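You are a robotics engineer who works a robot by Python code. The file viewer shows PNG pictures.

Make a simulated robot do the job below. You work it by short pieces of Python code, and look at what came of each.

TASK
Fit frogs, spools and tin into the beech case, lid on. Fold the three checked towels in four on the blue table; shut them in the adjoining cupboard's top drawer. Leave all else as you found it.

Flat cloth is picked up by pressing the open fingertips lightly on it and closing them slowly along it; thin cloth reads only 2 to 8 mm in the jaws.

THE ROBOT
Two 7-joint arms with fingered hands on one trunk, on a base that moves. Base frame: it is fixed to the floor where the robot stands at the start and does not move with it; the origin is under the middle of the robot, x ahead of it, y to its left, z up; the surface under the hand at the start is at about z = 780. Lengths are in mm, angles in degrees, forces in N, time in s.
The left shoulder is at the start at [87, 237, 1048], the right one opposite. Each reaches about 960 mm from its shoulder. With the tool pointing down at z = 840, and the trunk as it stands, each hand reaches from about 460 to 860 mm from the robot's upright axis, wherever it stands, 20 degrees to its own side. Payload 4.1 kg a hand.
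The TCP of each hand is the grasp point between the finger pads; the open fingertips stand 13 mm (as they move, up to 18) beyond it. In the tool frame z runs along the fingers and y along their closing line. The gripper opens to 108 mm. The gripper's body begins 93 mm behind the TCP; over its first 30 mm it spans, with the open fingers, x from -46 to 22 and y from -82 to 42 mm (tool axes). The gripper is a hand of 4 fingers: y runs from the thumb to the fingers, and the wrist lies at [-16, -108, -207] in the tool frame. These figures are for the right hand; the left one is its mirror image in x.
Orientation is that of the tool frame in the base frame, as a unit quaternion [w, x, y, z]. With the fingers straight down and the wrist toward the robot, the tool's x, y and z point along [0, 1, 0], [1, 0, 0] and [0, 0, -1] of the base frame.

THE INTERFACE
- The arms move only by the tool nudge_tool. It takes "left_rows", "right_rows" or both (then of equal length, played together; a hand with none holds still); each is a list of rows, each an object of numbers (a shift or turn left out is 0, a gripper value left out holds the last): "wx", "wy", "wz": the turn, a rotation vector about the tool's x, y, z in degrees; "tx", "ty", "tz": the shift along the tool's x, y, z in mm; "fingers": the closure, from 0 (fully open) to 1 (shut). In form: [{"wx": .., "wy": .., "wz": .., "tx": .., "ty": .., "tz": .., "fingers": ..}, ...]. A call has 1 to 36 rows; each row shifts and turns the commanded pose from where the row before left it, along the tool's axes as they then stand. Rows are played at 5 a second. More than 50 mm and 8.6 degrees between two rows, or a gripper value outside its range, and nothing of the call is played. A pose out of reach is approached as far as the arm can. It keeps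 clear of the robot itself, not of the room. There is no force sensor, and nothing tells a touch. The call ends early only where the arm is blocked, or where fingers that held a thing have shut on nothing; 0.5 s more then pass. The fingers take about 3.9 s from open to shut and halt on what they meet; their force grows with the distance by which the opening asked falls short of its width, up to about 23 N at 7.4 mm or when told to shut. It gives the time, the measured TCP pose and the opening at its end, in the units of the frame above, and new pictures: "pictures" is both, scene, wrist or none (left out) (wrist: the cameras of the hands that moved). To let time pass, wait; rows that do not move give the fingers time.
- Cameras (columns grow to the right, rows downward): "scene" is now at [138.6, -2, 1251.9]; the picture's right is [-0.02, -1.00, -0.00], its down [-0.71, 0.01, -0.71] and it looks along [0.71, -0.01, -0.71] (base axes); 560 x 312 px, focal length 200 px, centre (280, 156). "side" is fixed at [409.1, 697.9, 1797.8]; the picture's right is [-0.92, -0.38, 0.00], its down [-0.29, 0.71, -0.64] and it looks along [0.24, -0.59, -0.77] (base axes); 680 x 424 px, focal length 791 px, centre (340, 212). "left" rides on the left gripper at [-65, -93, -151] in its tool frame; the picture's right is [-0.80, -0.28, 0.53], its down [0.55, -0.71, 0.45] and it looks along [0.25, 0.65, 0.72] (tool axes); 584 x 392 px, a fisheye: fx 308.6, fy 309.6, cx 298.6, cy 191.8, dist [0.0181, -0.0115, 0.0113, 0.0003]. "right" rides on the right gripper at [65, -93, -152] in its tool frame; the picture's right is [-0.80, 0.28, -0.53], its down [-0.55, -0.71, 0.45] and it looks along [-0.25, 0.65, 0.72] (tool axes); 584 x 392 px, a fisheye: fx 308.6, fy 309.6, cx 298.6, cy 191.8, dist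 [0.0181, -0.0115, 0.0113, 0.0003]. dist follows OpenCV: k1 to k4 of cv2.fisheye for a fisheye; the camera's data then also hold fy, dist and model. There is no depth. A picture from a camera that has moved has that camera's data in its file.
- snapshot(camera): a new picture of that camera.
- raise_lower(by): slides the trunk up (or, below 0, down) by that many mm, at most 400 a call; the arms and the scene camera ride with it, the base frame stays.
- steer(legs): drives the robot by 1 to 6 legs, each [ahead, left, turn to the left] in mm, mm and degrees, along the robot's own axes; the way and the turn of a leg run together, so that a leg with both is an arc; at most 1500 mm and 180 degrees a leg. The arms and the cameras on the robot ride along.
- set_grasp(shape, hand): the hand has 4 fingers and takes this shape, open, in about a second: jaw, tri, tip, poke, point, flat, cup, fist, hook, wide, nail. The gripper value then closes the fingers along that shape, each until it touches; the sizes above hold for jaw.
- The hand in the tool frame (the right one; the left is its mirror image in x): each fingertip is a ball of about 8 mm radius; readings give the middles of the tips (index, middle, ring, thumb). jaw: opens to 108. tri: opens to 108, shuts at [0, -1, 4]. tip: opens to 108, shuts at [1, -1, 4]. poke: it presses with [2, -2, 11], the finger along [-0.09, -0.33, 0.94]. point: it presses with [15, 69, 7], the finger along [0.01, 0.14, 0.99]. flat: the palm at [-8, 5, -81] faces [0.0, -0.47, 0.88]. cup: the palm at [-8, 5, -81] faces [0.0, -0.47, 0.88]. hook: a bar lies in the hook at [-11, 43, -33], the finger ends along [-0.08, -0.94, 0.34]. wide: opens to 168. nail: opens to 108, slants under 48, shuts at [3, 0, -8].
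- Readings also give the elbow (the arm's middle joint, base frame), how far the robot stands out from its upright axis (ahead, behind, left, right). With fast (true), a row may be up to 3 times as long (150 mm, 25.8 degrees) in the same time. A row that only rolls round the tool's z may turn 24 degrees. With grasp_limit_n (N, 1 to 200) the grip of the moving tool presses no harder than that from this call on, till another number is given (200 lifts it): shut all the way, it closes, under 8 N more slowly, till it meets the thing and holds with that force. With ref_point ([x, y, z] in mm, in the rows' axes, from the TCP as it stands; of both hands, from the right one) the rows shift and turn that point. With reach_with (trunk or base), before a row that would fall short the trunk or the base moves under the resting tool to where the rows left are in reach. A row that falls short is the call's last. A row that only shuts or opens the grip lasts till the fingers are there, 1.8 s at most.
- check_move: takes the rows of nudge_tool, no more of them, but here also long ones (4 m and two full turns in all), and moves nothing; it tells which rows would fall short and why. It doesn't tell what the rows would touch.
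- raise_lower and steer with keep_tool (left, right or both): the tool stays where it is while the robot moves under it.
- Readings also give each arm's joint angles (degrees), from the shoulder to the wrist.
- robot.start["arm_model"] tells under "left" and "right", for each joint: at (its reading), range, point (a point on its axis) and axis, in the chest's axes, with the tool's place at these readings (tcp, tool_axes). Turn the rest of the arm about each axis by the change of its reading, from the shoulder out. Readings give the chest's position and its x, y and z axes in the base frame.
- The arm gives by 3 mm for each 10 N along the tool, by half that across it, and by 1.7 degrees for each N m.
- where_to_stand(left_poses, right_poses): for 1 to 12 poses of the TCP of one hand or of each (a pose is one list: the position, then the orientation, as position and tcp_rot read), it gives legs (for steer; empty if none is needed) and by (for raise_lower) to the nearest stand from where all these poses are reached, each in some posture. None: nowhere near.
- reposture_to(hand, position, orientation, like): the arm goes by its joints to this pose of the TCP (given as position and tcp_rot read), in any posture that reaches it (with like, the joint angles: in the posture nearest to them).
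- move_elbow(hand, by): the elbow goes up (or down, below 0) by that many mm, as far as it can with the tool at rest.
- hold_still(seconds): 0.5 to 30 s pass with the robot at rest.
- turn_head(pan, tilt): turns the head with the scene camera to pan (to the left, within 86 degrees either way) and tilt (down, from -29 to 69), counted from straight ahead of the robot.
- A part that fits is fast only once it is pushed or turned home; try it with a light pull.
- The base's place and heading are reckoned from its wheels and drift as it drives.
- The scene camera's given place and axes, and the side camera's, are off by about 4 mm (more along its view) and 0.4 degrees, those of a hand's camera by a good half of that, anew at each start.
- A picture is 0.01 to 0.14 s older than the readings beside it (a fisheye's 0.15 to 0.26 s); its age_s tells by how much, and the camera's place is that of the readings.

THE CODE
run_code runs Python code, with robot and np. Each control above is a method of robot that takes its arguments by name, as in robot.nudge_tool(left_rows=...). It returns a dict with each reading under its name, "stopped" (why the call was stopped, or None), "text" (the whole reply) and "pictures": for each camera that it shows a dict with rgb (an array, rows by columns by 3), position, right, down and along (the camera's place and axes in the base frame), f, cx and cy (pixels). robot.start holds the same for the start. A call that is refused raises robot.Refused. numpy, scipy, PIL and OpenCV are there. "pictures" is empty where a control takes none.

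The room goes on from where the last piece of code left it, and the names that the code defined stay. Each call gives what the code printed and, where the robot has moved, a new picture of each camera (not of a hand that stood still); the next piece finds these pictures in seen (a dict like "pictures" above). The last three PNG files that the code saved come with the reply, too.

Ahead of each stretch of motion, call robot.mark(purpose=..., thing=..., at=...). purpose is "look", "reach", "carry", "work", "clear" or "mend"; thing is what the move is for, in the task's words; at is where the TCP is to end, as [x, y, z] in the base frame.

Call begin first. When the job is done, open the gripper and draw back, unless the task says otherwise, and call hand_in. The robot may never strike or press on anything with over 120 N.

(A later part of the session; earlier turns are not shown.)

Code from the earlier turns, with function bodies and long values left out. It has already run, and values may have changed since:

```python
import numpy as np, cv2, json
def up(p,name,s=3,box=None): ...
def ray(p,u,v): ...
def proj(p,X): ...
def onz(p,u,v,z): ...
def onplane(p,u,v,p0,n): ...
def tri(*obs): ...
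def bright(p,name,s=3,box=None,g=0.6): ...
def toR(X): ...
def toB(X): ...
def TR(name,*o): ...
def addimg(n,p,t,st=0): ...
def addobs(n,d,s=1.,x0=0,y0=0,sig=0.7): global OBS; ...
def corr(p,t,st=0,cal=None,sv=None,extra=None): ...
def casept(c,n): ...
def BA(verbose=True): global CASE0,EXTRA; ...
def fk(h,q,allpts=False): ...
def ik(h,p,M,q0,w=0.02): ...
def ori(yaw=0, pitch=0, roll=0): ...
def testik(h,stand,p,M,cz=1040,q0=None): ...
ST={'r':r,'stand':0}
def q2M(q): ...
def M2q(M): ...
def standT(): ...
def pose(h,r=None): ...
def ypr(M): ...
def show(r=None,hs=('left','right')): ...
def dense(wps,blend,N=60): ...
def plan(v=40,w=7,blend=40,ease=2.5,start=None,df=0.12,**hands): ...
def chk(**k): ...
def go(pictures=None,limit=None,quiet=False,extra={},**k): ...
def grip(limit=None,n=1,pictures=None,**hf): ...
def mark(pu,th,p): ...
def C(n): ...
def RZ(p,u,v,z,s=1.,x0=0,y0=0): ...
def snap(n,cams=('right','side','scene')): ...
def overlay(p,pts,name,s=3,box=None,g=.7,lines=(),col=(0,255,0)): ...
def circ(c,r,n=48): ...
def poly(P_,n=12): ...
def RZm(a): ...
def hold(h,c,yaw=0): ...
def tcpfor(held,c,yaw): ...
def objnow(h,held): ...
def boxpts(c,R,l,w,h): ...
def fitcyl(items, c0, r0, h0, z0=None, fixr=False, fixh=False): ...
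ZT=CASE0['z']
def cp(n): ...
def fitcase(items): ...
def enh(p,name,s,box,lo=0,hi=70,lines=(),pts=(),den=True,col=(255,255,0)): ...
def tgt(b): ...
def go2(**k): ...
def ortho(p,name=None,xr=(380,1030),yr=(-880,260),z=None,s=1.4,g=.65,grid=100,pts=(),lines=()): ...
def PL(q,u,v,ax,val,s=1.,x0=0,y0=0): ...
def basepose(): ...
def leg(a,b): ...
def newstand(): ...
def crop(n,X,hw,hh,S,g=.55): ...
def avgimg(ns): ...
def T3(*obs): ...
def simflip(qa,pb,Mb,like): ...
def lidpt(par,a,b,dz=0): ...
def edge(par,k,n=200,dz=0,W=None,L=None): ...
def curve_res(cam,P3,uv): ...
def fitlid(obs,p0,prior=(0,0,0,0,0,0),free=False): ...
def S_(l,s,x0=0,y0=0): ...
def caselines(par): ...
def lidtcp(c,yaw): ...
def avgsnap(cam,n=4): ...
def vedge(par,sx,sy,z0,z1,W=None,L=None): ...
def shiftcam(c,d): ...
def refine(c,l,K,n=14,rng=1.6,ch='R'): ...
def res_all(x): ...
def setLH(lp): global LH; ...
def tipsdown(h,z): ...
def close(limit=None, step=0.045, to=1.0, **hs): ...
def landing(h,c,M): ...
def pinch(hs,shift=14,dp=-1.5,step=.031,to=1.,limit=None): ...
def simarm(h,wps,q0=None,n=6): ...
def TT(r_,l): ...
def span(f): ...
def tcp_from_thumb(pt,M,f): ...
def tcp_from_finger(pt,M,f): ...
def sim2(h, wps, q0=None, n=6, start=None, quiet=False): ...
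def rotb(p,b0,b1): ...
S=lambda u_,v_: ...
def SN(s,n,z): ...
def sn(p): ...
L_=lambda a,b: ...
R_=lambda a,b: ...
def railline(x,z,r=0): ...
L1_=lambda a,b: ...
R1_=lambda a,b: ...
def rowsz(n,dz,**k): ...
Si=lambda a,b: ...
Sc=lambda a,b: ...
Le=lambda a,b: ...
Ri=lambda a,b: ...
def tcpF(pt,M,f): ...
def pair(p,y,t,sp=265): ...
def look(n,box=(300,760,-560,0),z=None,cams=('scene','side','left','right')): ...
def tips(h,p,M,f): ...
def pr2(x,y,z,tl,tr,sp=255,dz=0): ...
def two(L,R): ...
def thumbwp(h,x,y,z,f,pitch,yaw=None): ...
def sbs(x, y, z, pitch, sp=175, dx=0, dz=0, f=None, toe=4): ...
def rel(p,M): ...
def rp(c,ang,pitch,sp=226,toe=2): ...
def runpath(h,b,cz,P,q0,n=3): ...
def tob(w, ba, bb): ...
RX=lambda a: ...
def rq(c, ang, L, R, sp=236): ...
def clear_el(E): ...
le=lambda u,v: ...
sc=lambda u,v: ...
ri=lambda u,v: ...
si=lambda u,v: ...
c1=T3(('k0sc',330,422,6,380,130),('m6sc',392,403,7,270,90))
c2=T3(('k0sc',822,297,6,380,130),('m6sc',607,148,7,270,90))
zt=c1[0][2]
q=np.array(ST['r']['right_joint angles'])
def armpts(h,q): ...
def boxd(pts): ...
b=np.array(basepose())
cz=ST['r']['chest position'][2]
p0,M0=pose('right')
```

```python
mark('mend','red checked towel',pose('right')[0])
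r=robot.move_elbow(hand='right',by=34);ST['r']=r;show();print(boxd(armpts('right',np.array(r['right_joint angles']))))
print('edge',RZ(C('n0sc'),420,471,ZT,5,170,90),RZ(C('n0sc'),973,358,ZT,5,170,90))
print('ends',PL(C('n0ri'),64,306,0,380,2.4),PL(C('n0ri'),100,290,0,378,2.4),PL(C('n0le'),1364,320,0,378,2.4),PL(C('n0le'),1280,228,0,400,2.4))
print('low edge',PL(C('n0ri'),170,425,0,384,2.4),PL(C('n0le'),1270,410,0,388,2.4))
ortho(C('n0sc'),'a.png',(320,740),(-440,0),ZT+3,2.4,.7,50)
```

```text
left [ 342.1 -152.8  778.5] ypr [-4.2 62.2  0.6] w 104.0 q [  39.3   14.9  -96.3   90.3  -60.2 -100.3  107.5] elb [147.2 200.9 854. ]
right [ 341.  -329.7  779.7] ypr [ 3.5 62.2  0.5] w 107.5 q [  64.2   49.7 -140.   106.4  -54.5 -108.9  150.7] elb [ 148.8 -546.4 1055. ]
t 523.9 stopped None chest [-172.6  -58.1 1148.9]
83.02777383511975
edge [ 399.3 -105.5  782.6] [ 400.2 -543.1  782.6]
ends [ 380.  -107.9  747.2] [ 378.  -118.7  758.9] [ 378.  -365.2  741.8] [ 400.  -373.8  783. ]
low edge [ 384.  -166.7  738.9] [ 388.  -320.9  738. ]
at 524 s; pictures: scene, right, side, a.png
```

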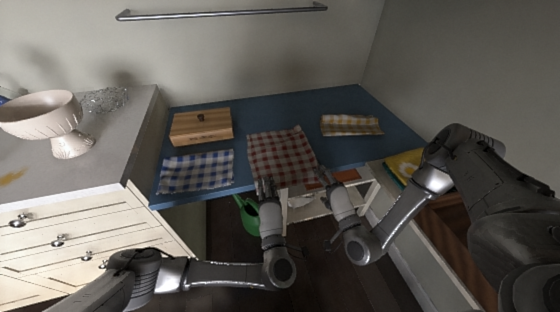

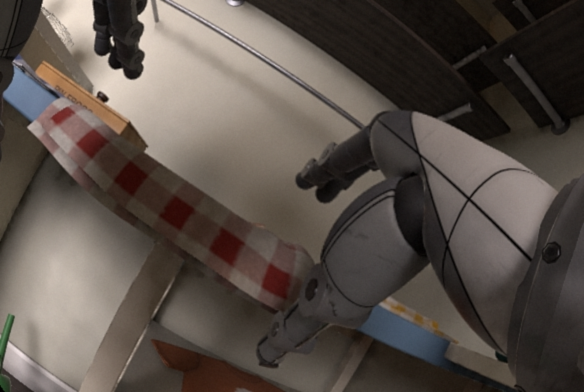

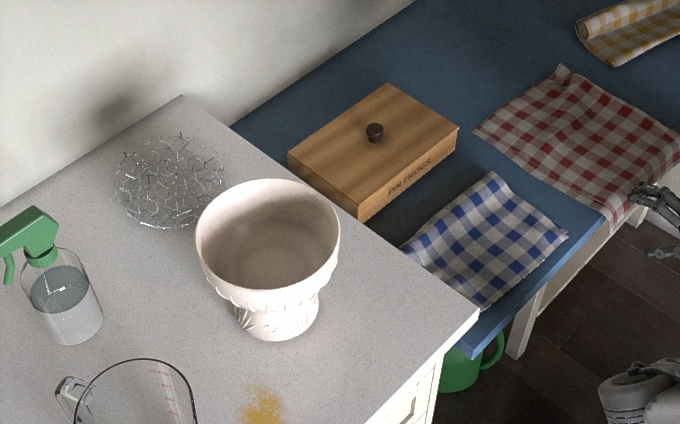

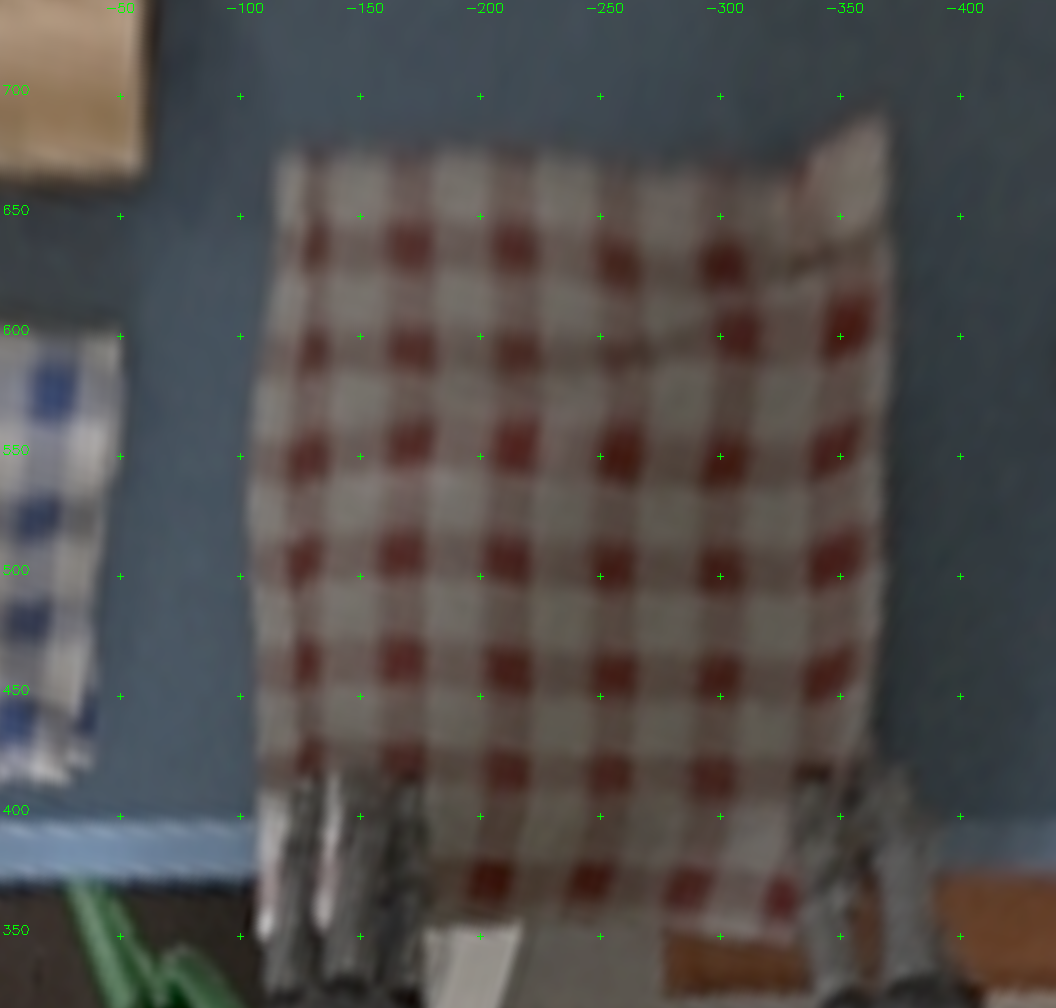

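```python
TP=[(360,703,0,66),(417,701,0,67),(404,730,.03,67),(388,750,.12,65),(386,770,.4,62),(386,781,.66,60)]
WL=[thumbwp('left',x,-153,z,f,p,-5) for x,z,f,p in TP]; WR=[thumbwp('right',x,-330,z,f,p,3) for x,z,f,p in TP]
simarm('right',[w[:2] for w in WR])
mark('reach','red checked towel',WR[-1][0])
go2(left=WL,right=WR,v=[20,22,12,10,10,8],blend=8,df=.06)
print(ST['r']['left_fingertips'],ST['r']['right_fingertips'],boxd(armpts('right',np.array(ST['r']['right_joint angles']))))
look('n1',cams=('left','right','side'))
bright(C('n1si'),'a.png',7,(560,100,680,240),.7)
bright(C('n1le'),'b.png',2.4,None,.55)
bright(C('n1ri'),'c.png',2.4,None,.55)
```

```text
right [ 383. -330.  760.] q [  61.   45. -137.   95.  -51. -107.  155.] e 0.0 el [ 173. -529. 1031.] wr [ 151. -358.  746.]
right [ 439. -330.  759.] q [  63.   43. -135.   87.  -48. -101.  159.] e 0.0 el [ 185. -515. 1033.] wr [ 207. -358.  740.]
right [ 425. -330.  786.] q [  65.   46. -136.   94.  -49. -103.  156.] e 0.0 el [ 184. -527. 1054.] wr [ 193. -358.  767.]
right [ 409. -330.  801.] q [  67.   48. -137.  100.  -50. -103.  154.] e 0.0 el [ 181. -538. 1071.] wr [ 177. -358.  790.]
right [ 403. -330.  807.] q [  69.   50. -137.  104.  -49. -101.  153.] e 0.0 el [ 180. -544. 1085.] wr [ 170. -358.  808.]
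right [ 397. -330.  805.] q [  69.   51. -138.  106.  -48. -100.  152.] e 0.0 el [ 179. -547. 1089.] wr [ 165. -358.  815.]
left [ 398.2 -150.5  803.8] ypr [-5.  60.1  0.1] w 37.4 q [ 43.8  18.2 -92.1  92.1 -54.4 -94.  107.5] elb [175.2 214.5 880. ]
right [ 397.4 -327.1  806.3] ypr [ 3.  60.3 -0.3] w 36.5 q [  57.7   57.9 -118.4  106.   -58.   -89.7  142.4] elb [ 106.8 -585.5 1055. ]
t 529.2 stopped None chest [-172.2  -57.9 1148.7]
[[-9.3, 26.8, 3.7], [9.5, 26.5, 4.2], [27.0, 27.6, 0.7], [1.9, -27.3, 3.0]] [[9.5, 25.7, 3.7], [-8.4, 26.3, 4.2], [-27.1, -7.9, -60.0], [-1.4, -25.8, 3.4]] 78.80211918694481
at 529 s; pictures: scene, right, left, side, a.png, b.png, c.png
```

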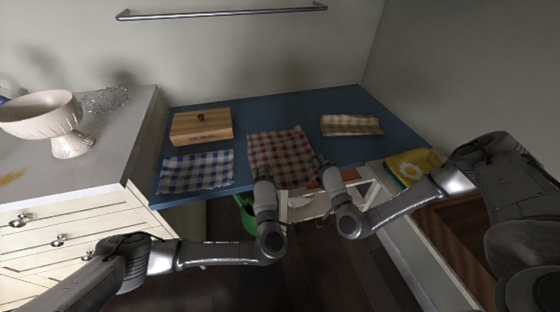

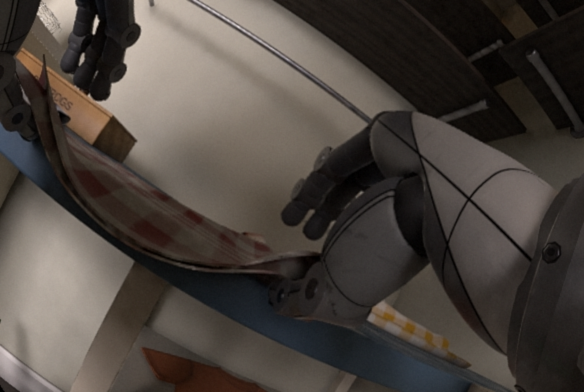

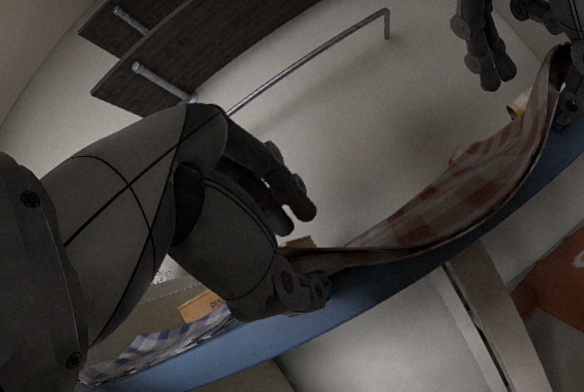

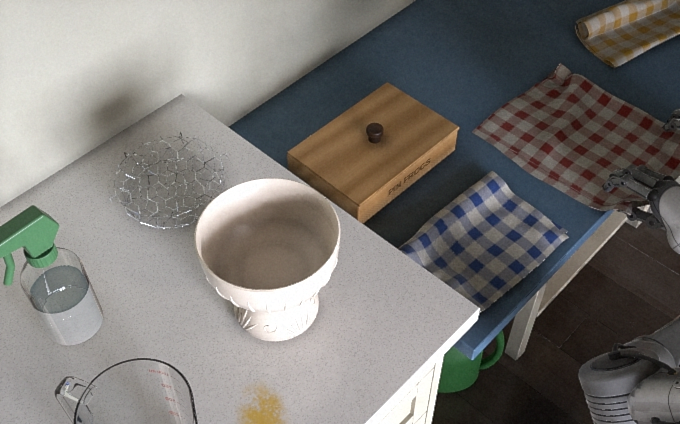

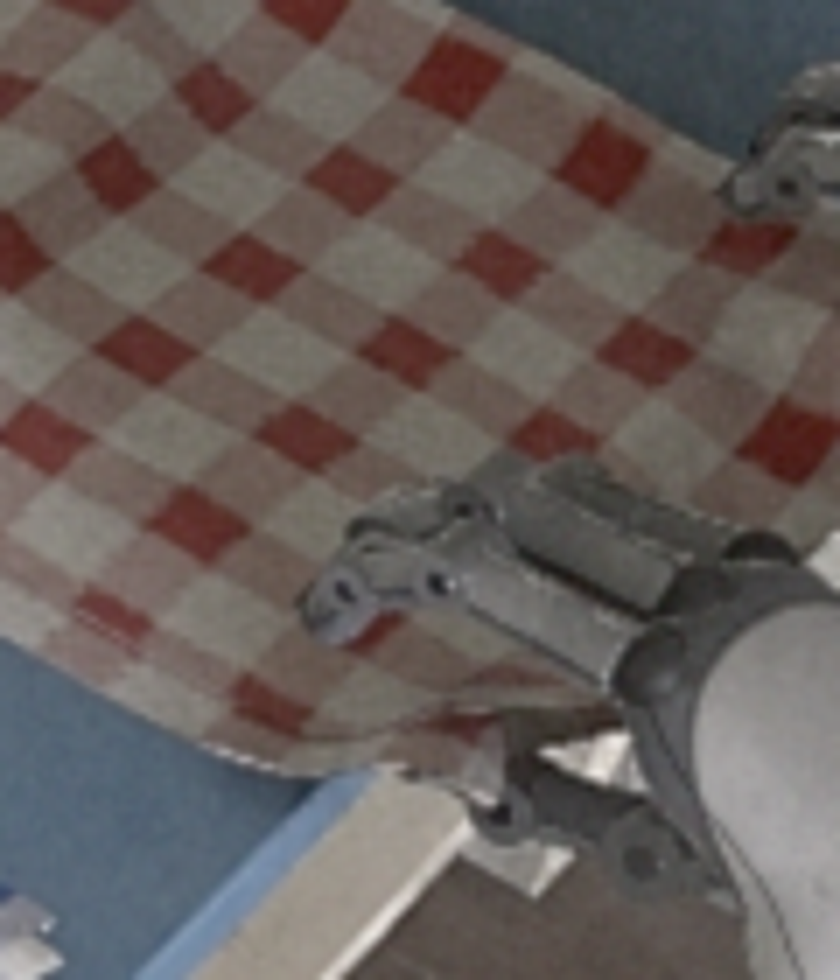

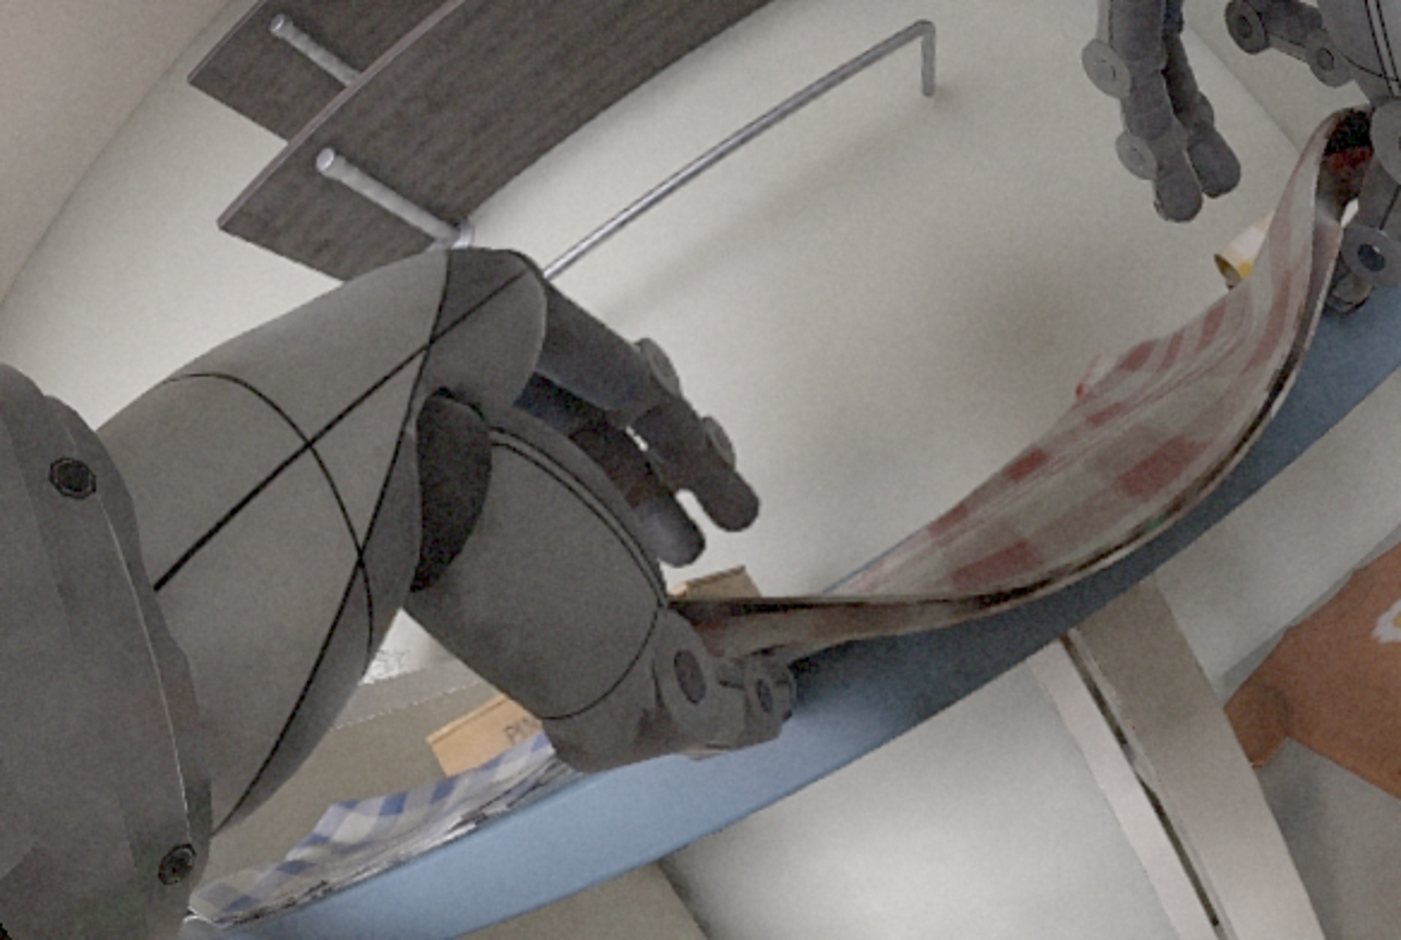

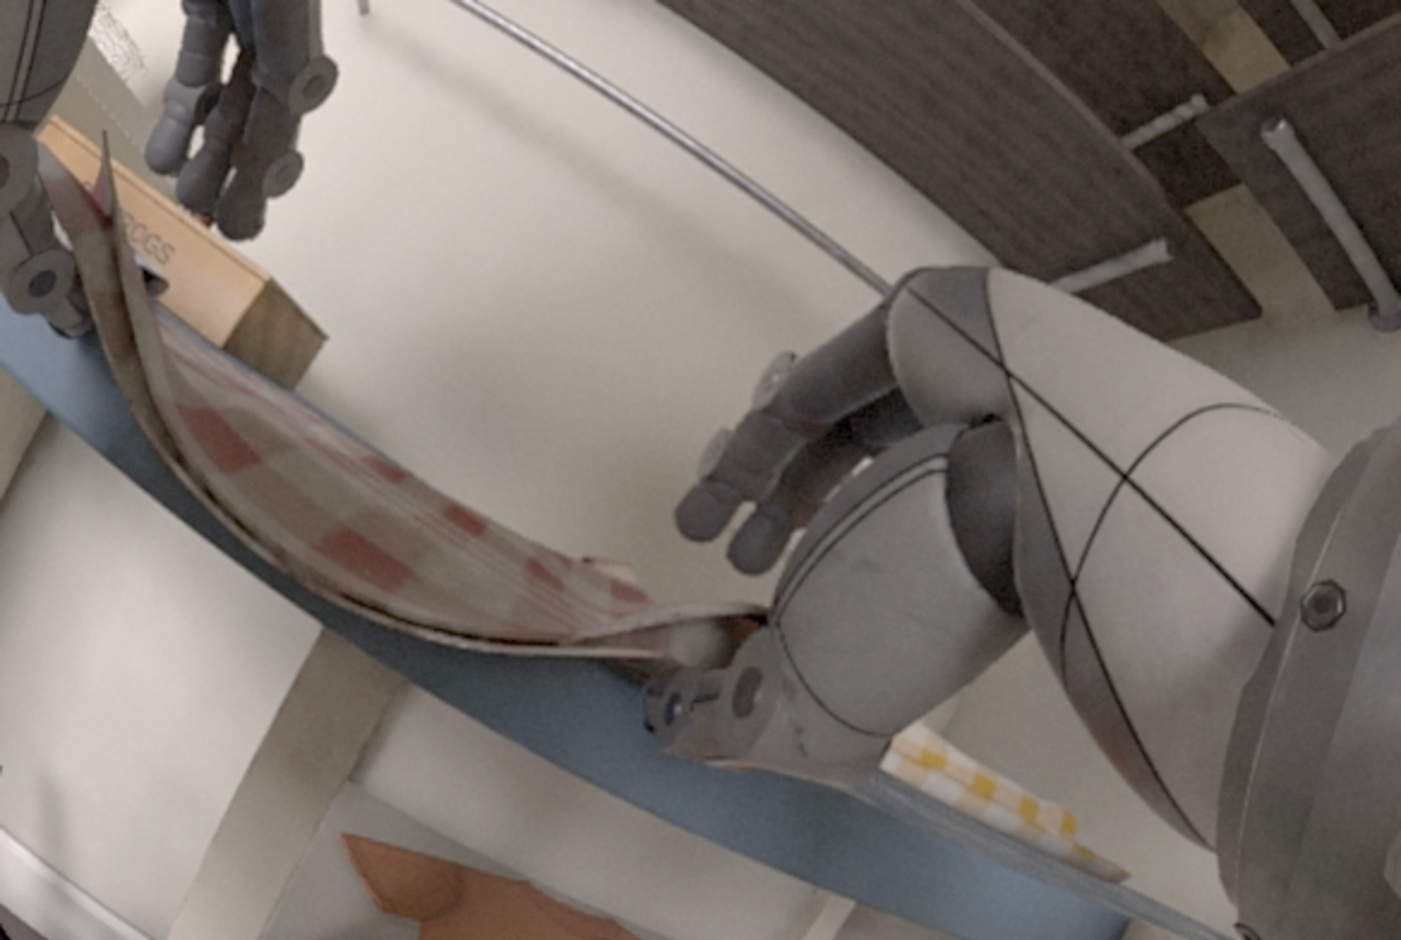

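```python
mark('work','red checked towel',(397,-328,801))
go2(left=[((397,-151,801),ori(-5,58,0),1.)],right=[((397,-328,801),ori(3,58,0),1.)],v=6,df=.05,ease=0,limit=200)
r=robot.hold_still(seconds=.6);ST['r']=r
print(r['left_fingertips'],r['right_fingertips'],r['left_grip_width'],r['right_grip_width'])
look('n2',cams=('left','right','side'))
bright(C('n2si'),'a.png',7,(560,100,680,240),.7)
a=np.concatenate([np.asarray(C('n2le')['rgb']),np.asarray(C('n2ri')['rgb'])],1)
bright({'rgb':a},'c.png',1.4,None,.55)
```

```text
left [ 396.9 -151.   800.8] ypr [-4.6 57.6 -0.3] w 0.0 q [ 43.3  18.2 -91.2  93.3 -52.4 -93.5 106.4] elb [173.  214.8 878. ]
right [ 396.3 -327.7  800.9] ypr [ 2.9 57.8  0.4] w 0.0 q [  57.9   58.5 -118.4  106.9  -56.8  -87.6  142.4] elb [ 105.6 -588.1 1058. ]
t 531.2 stopped None chest [-172.3  -58.  1148.7]
[[-10.5, 4.6, 4.7], [9.5, 6.5, 6.1], [26.3, 0.1, -0.1], [-1.0, -9.1, 3.9]] [[9.2, 2.7, 4.6], [-9.7, 1.9, 5.2], [-27.2, -7.6, -63.6], [1.2, -7.7, 4.6]] 0.0 0.0
at 532 s; pictures: scene, right, left, side, a.png, c.png
```

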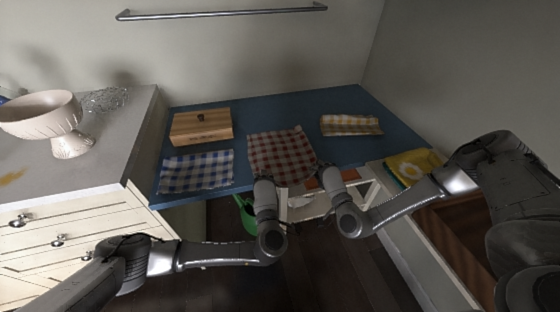

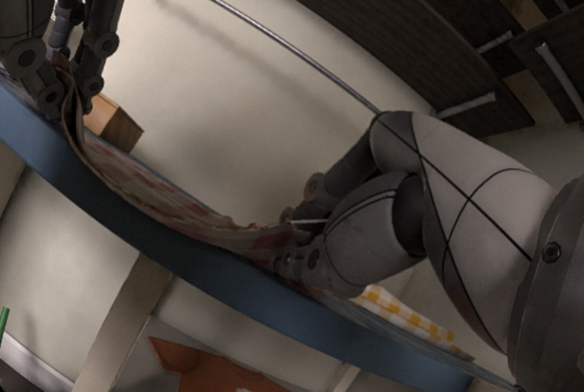

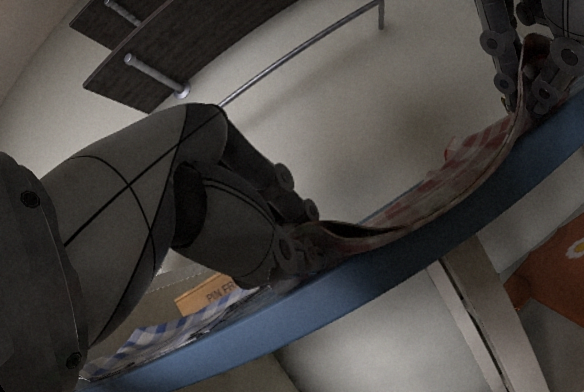

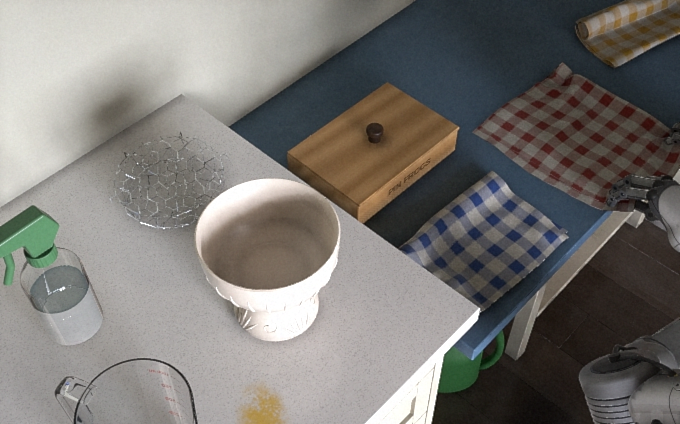

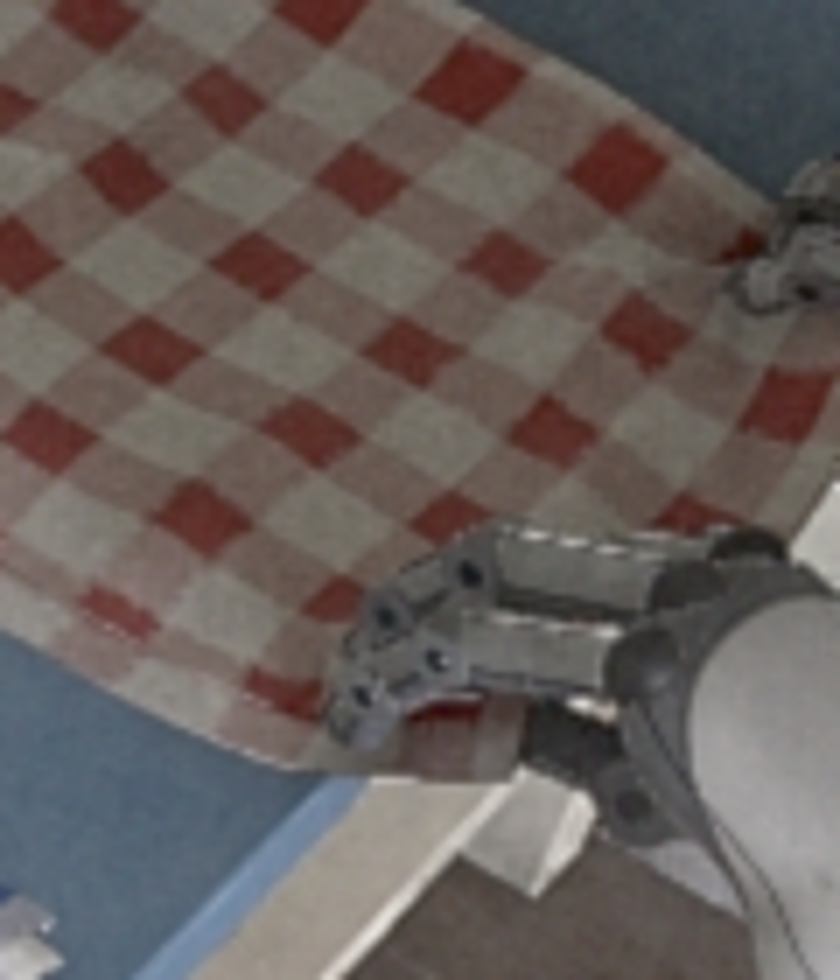

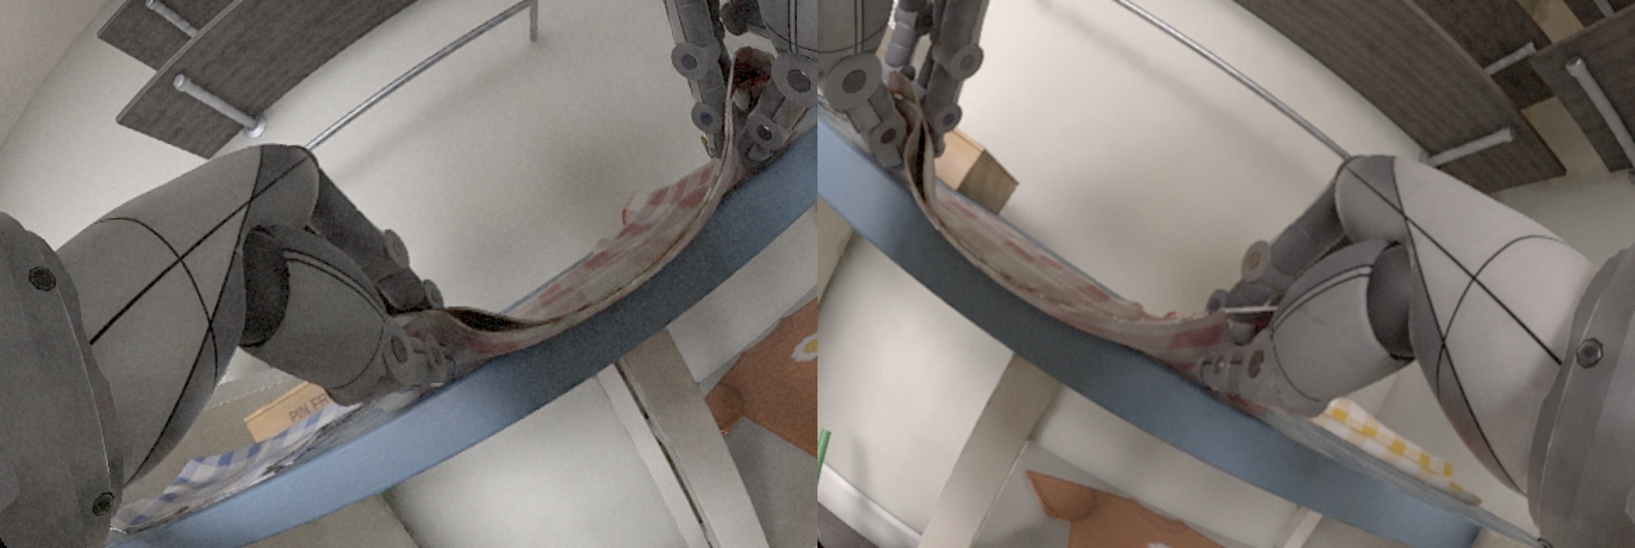

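```python
mark('carry','red checked towel',(690,-335,1090))
W=[sbs(403,-151,850,56,177),sbs(450,-145,975,47,177),sbs(508,-122,1092,35,178)]
go2(left=[w[0] for w in W],right=[w[1] for w in W],v=[18,28,26],blend=35)
print(ST['r']['left_fingertips'],ST['r']['right_fingertips'])
el=toR(ST['r']['right_elbow']); b=basepose(); B4=np.array((8,-95,b[2]))
print('elbow after steer',el+np.r_[B4[:2]-b[:2],0])
W2=[sbs(690,-160,1090,33,178),sbs(780,-160,1030,32,178),sbs(925,-160,900,34,178),sbs(780,-160,815,42,178)]
for i,h in enumerate(('left','right')): sim2(h,[(B4,cz)+tob(pose(h),b,B4)]+[(B4,cz)+w[i][:2] for w in W2])
```

```text
left [ 507.3 -122.8 1093. ] ypr [-4.3 35.3  0.2] w 0.0 q [  68.2   25.2  -55.8  113.9    2.2 -100.1   73.1] elb [ 277.6  208.9 1048. ]
right [ 508.1 -299.7 1091.6] ypr [ 4.2 35.2 -0.1] w 0.0 q [ 105.1   74.4 -114.2  124.7    6.4  -51.3  114.5] elb [  83.7 -586.6 1309. ]
t 535.9 stopped None chest [-171.3  -58.1 1148.4]
[[-11.3, 4.4, 5.4], [8.1, 5.6, 6.2], [26.3, 0.1, -0.1], [-0.7, -6.7, 3.7]] [[10.5, 3.4, 5.4], [-8.9, 3.3, 5.6], [-26.6, -3.4, -70.3], [1.1, -7.1, 3.2]]
elbow after steer [ 268.  -623.9 1309. ]
left [ 692. -160. 1093.] q [ 67.  25. -56. 113.   2. -99.  73.] e 0.0 el [ 479.  171. 1043.] wr [ 485. -129. 1200.]
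left [ 690. -160. 1090.] q [  67.   25.  -55.  113.    5. -100.   73.] e 0.0 el [ 479.  168. 1044.] wr [ 488. -130. 1205.]
left [ 780. -160. 1030.] q [ 65.  24. -58.  95.   4. -82.  74.] e 0.0 el [ 475.  170. 1031.] wr [ 580. -130. 1148.]
left [ 925. -160.  900.] q [ 67.  13. -65.  48.  -5. -45.  84.] e 0.0 el [ 468.   94. 1015.] wr [ 721. -130. 1011.]
left [ 780. -160.  815.] q [ 48.  18. -69.  76. -31. -63.  96.] e 0.0 el [407. 168. 913.] wr [ 563. -129.  896.]
right [ 692. -337. 1092.] q [ 104.   73. -115.  124.    6.  -51.  115.] e 0.0 el [ 293. -624. 1306.] wr [ 486. -368. 1198.]
right [ 690. -338. 1090.] q [ 105.   73. -115.  124.   10.  -50.  114.] e 0.0 el [ 292. -623. 1312.] wr [ 488. -368. 1205.]
right [ 780. -338. 1030.] q [  97.   63. -113.  104.    6.  -41.  117.] e 0.0 el [ 353. -588. 1268.] wr [ 580. -368. 1148.]
right [ 925. -338.  900.] q [  77.   39. -102.   55.  -10.  -21.  124.] e 0.0 el [ 427. -496. 1114.] wr [ 721. -368. 1011.]
right [ 780. -338.  815.] q [ 61.  50. -97.  84. -35. -47. 133.] e 0.0 el [ 359. -580. 1057.] wr [ 563. -369.  896.]
at 536 s; pictures: scene, right, left, side
```

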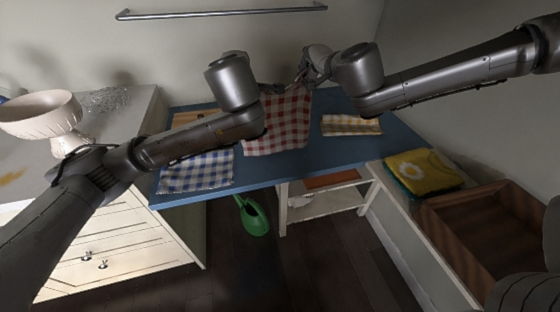

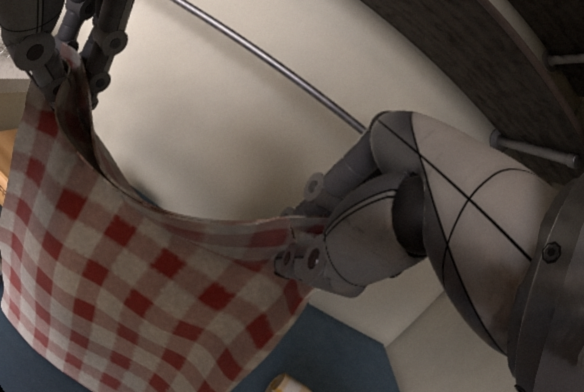

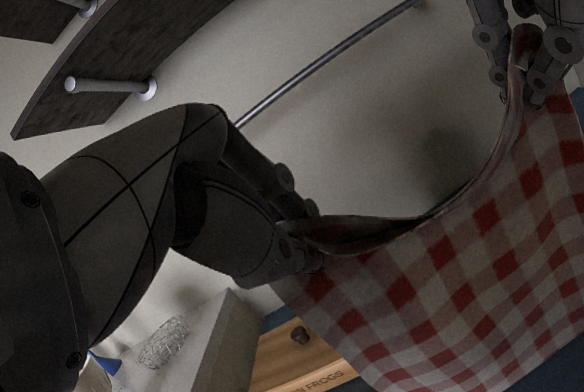

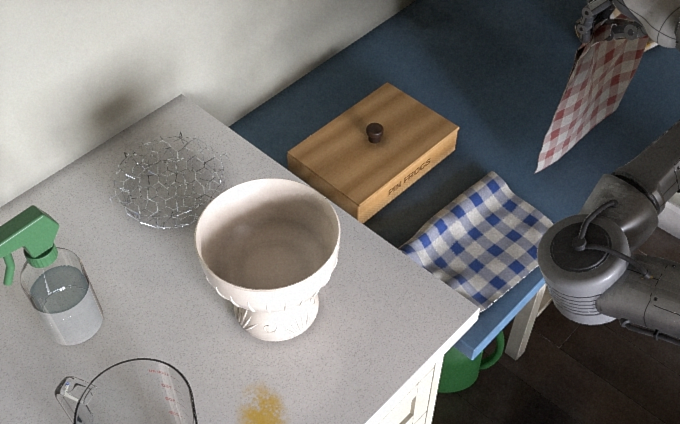

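```python
import inspect
show()
print(B4, basepose())
look('s0',['scene','side'])
bright(C('s0sc'),'a.png',2); bright(C('s0si'),'b.png',2)
```

```text
left [ 507.3 -122.8 1093. ] ypr [-4.3 35.3  0.2] w 0.0 q [  68.2   25.2  -55.8  113.9    2.2 -100.1   73.1] elb [ 277.6  208.9 1048. ]
right [ 508.1 -299.7 1091.6] ypr [ 4.2 35.2 -0.1] w 0.0 q [ 105.1   74.4 -114.2  124.7    6.4  -51.3  114.5] elb [  83.7 -586.6 1309. ]
t 535.9 stopped None chest [-171.3  -58.1 1148.4]
[  8.  -95.   -4.2] [-176.3  -57.7   -4.2]
at 538 s; pictures: a.png, b.png
```

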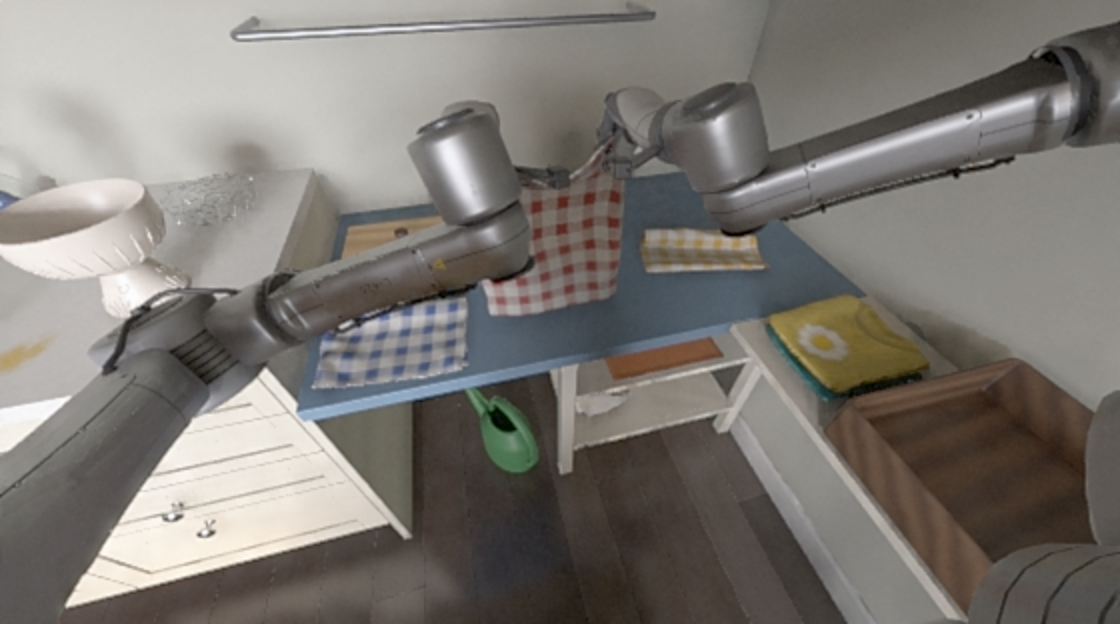

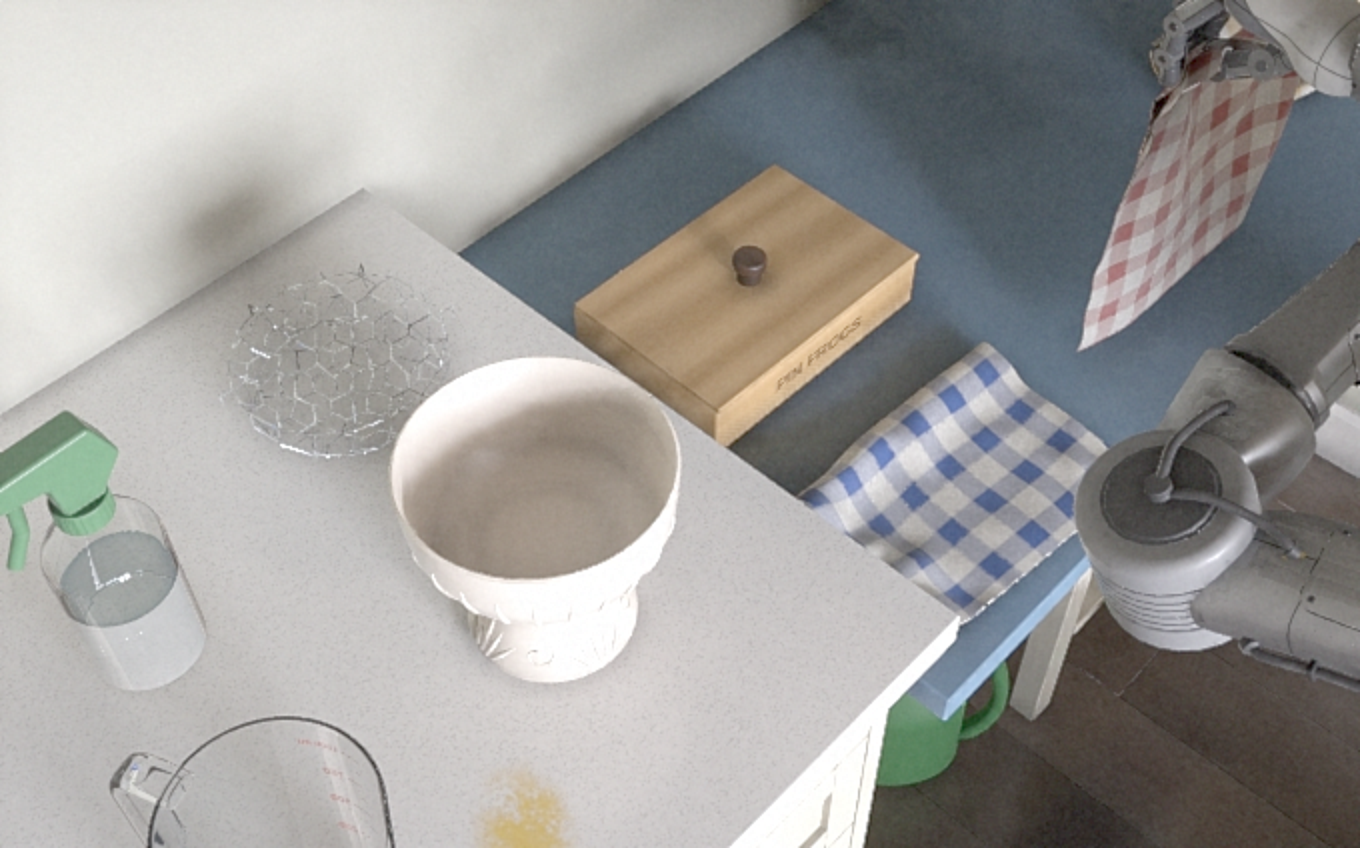

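```python
mark('carry','red checked towel',(692,-160,1093))
r=robot.steer(legs=[leg(basepose(),np.array((8,-95,-4.2)))]);ST['r']=r;newstand()
show(); print(basepose())
look('s1')
bright(C('s1sc'),'a.png',2); bright(C('s1si'),'b.png',2); bright(C('s1le'),'c.png',2)
```

```text
left [ 691.  -159.2 1091.6] ypr [-4.  35.2  0. ] w 0.0 q [ 67.9  25.1 -55.8 110.6   2.9 -97.   73.1] elb [ 460.4  173.4 1046. ]
right [ 691.7 -335.1 1090.7] ypr [ 4.2 34.7  0.1] w 0.0 q [ 104.3   72.5 -114.1  121.1    7.6  -48.8  114.4] elb [ 279.7 -617.2 1306. ]
t 540.0 stopped None chest [  -6.3  -93.6 1146.2]
[-11.3 -93.2  -4.2]
at 541 s; pictures: scene, right, left, side, a.png, b.png, c.png
```

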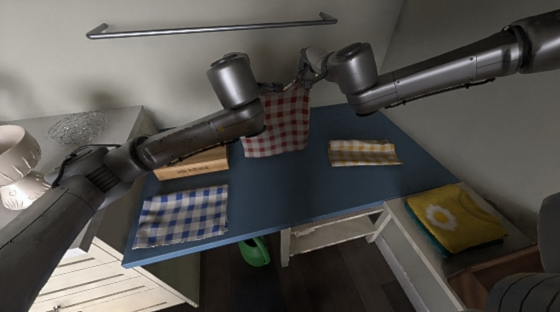

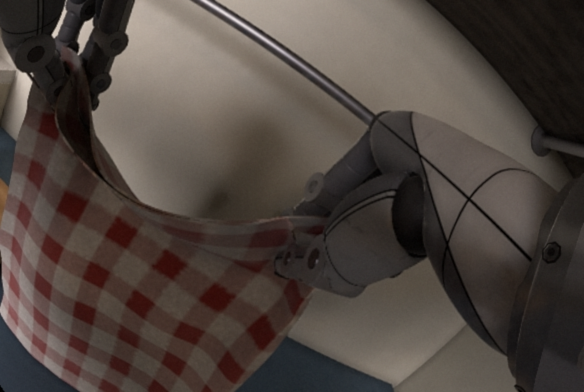

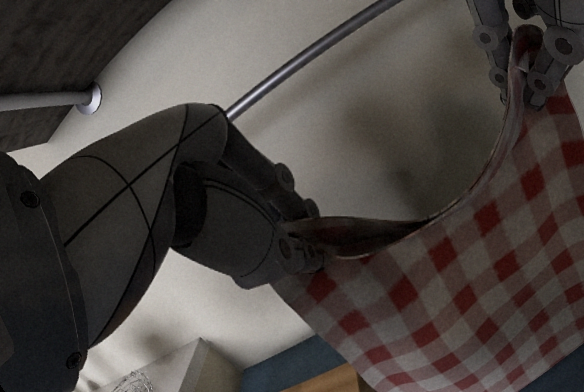

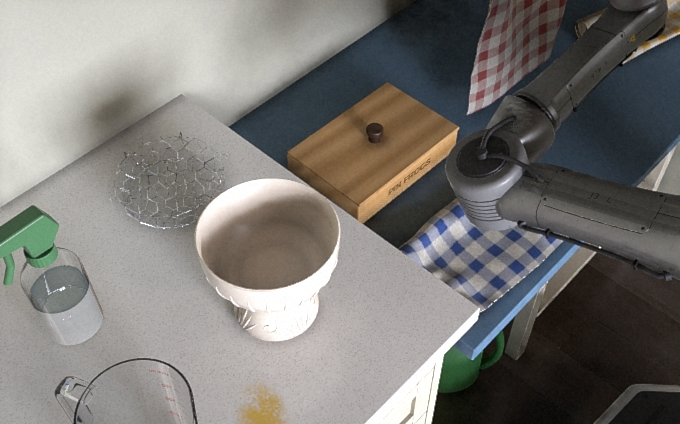

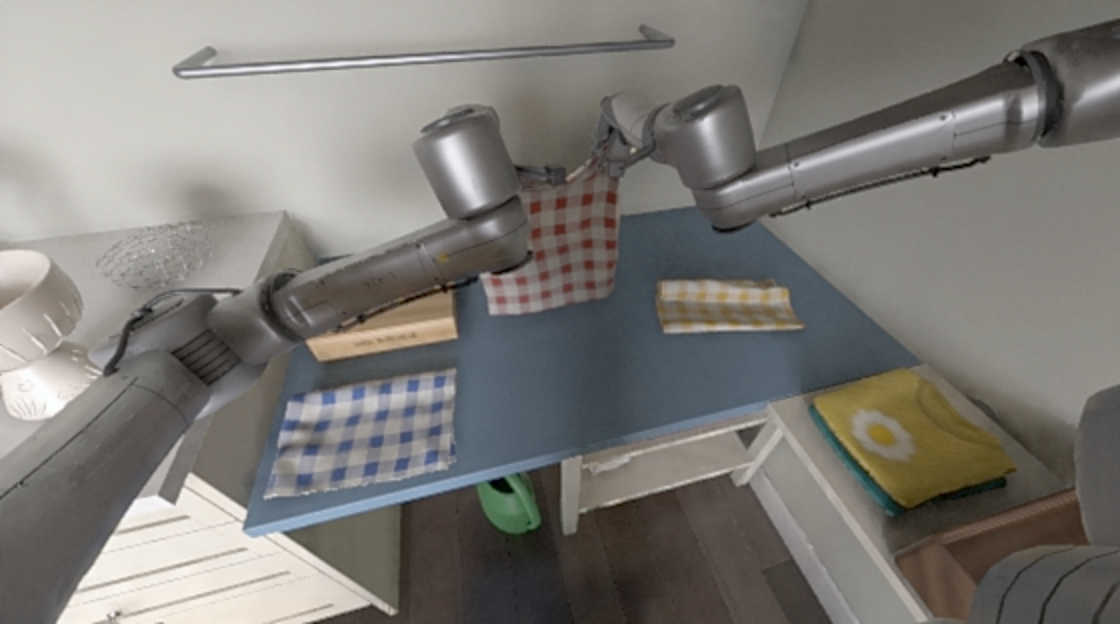

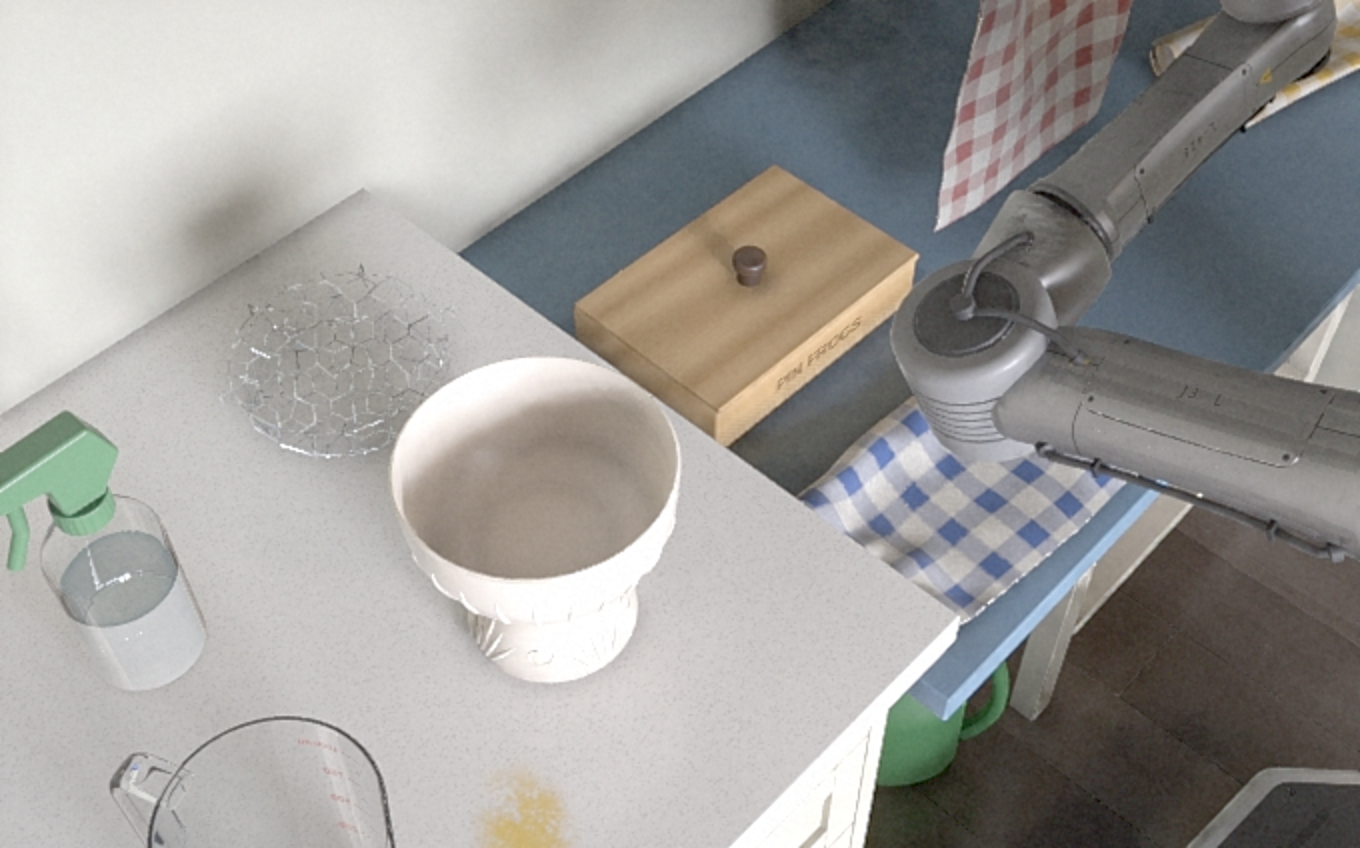

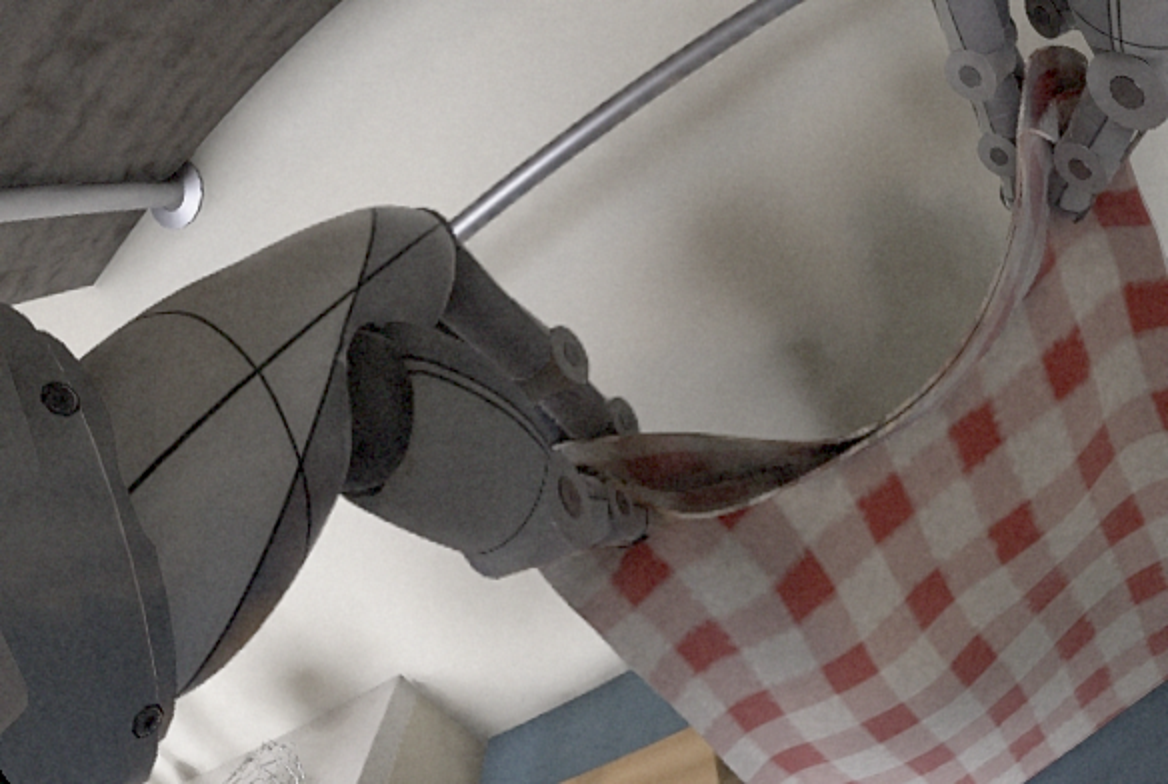

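```python
print(T3((C('s1sc'),492,315,2,0,0),(C('s1si'),937,231,2,0,0)))
print(T3((C('s1sc'),612,296,2,0,0),(C('s1si'),1097,118,2,0,0)))
W=[(720,1075,34),(785,1030,33),(850,965,33),(925,900,34)]
for h,i in(('left',0),('right',1)):
    simarm(h,[sbs(x,-159,z,p,177)[i][:2] for x,z,p in W+[(890,897,36),(835,882,38),(780,850,41),(760,816,43)]])
```

```text
Traceback (most recent call last):
  File "code261", line 1, in <module>
    print(T3((C('s1sc'),492,315,2,0,0),(C('s1si'),937,231,2,0,0)))
          ~~^^^^^^^^^^^^^^^^^^^^^^^^^^^^^^^^^^^^^^^^^^^^^^^^^^^^^
  File "code74", line 2, in T3
    X,e=tri(*[(C(n),u/s+x0,v/s+y0) for n,u,v,s,x0,y0 in obs]); return toR(X).round(1),e
               ~^^^
  File "code11", line 90, in C
    def C(n): return corr(*IMG[n],extra=EXTRA.get(n))
                           ~~~^^^
TypeError: unhashable type: 'dict'
at 541 s; pictures: none, as the robot has not moved
```

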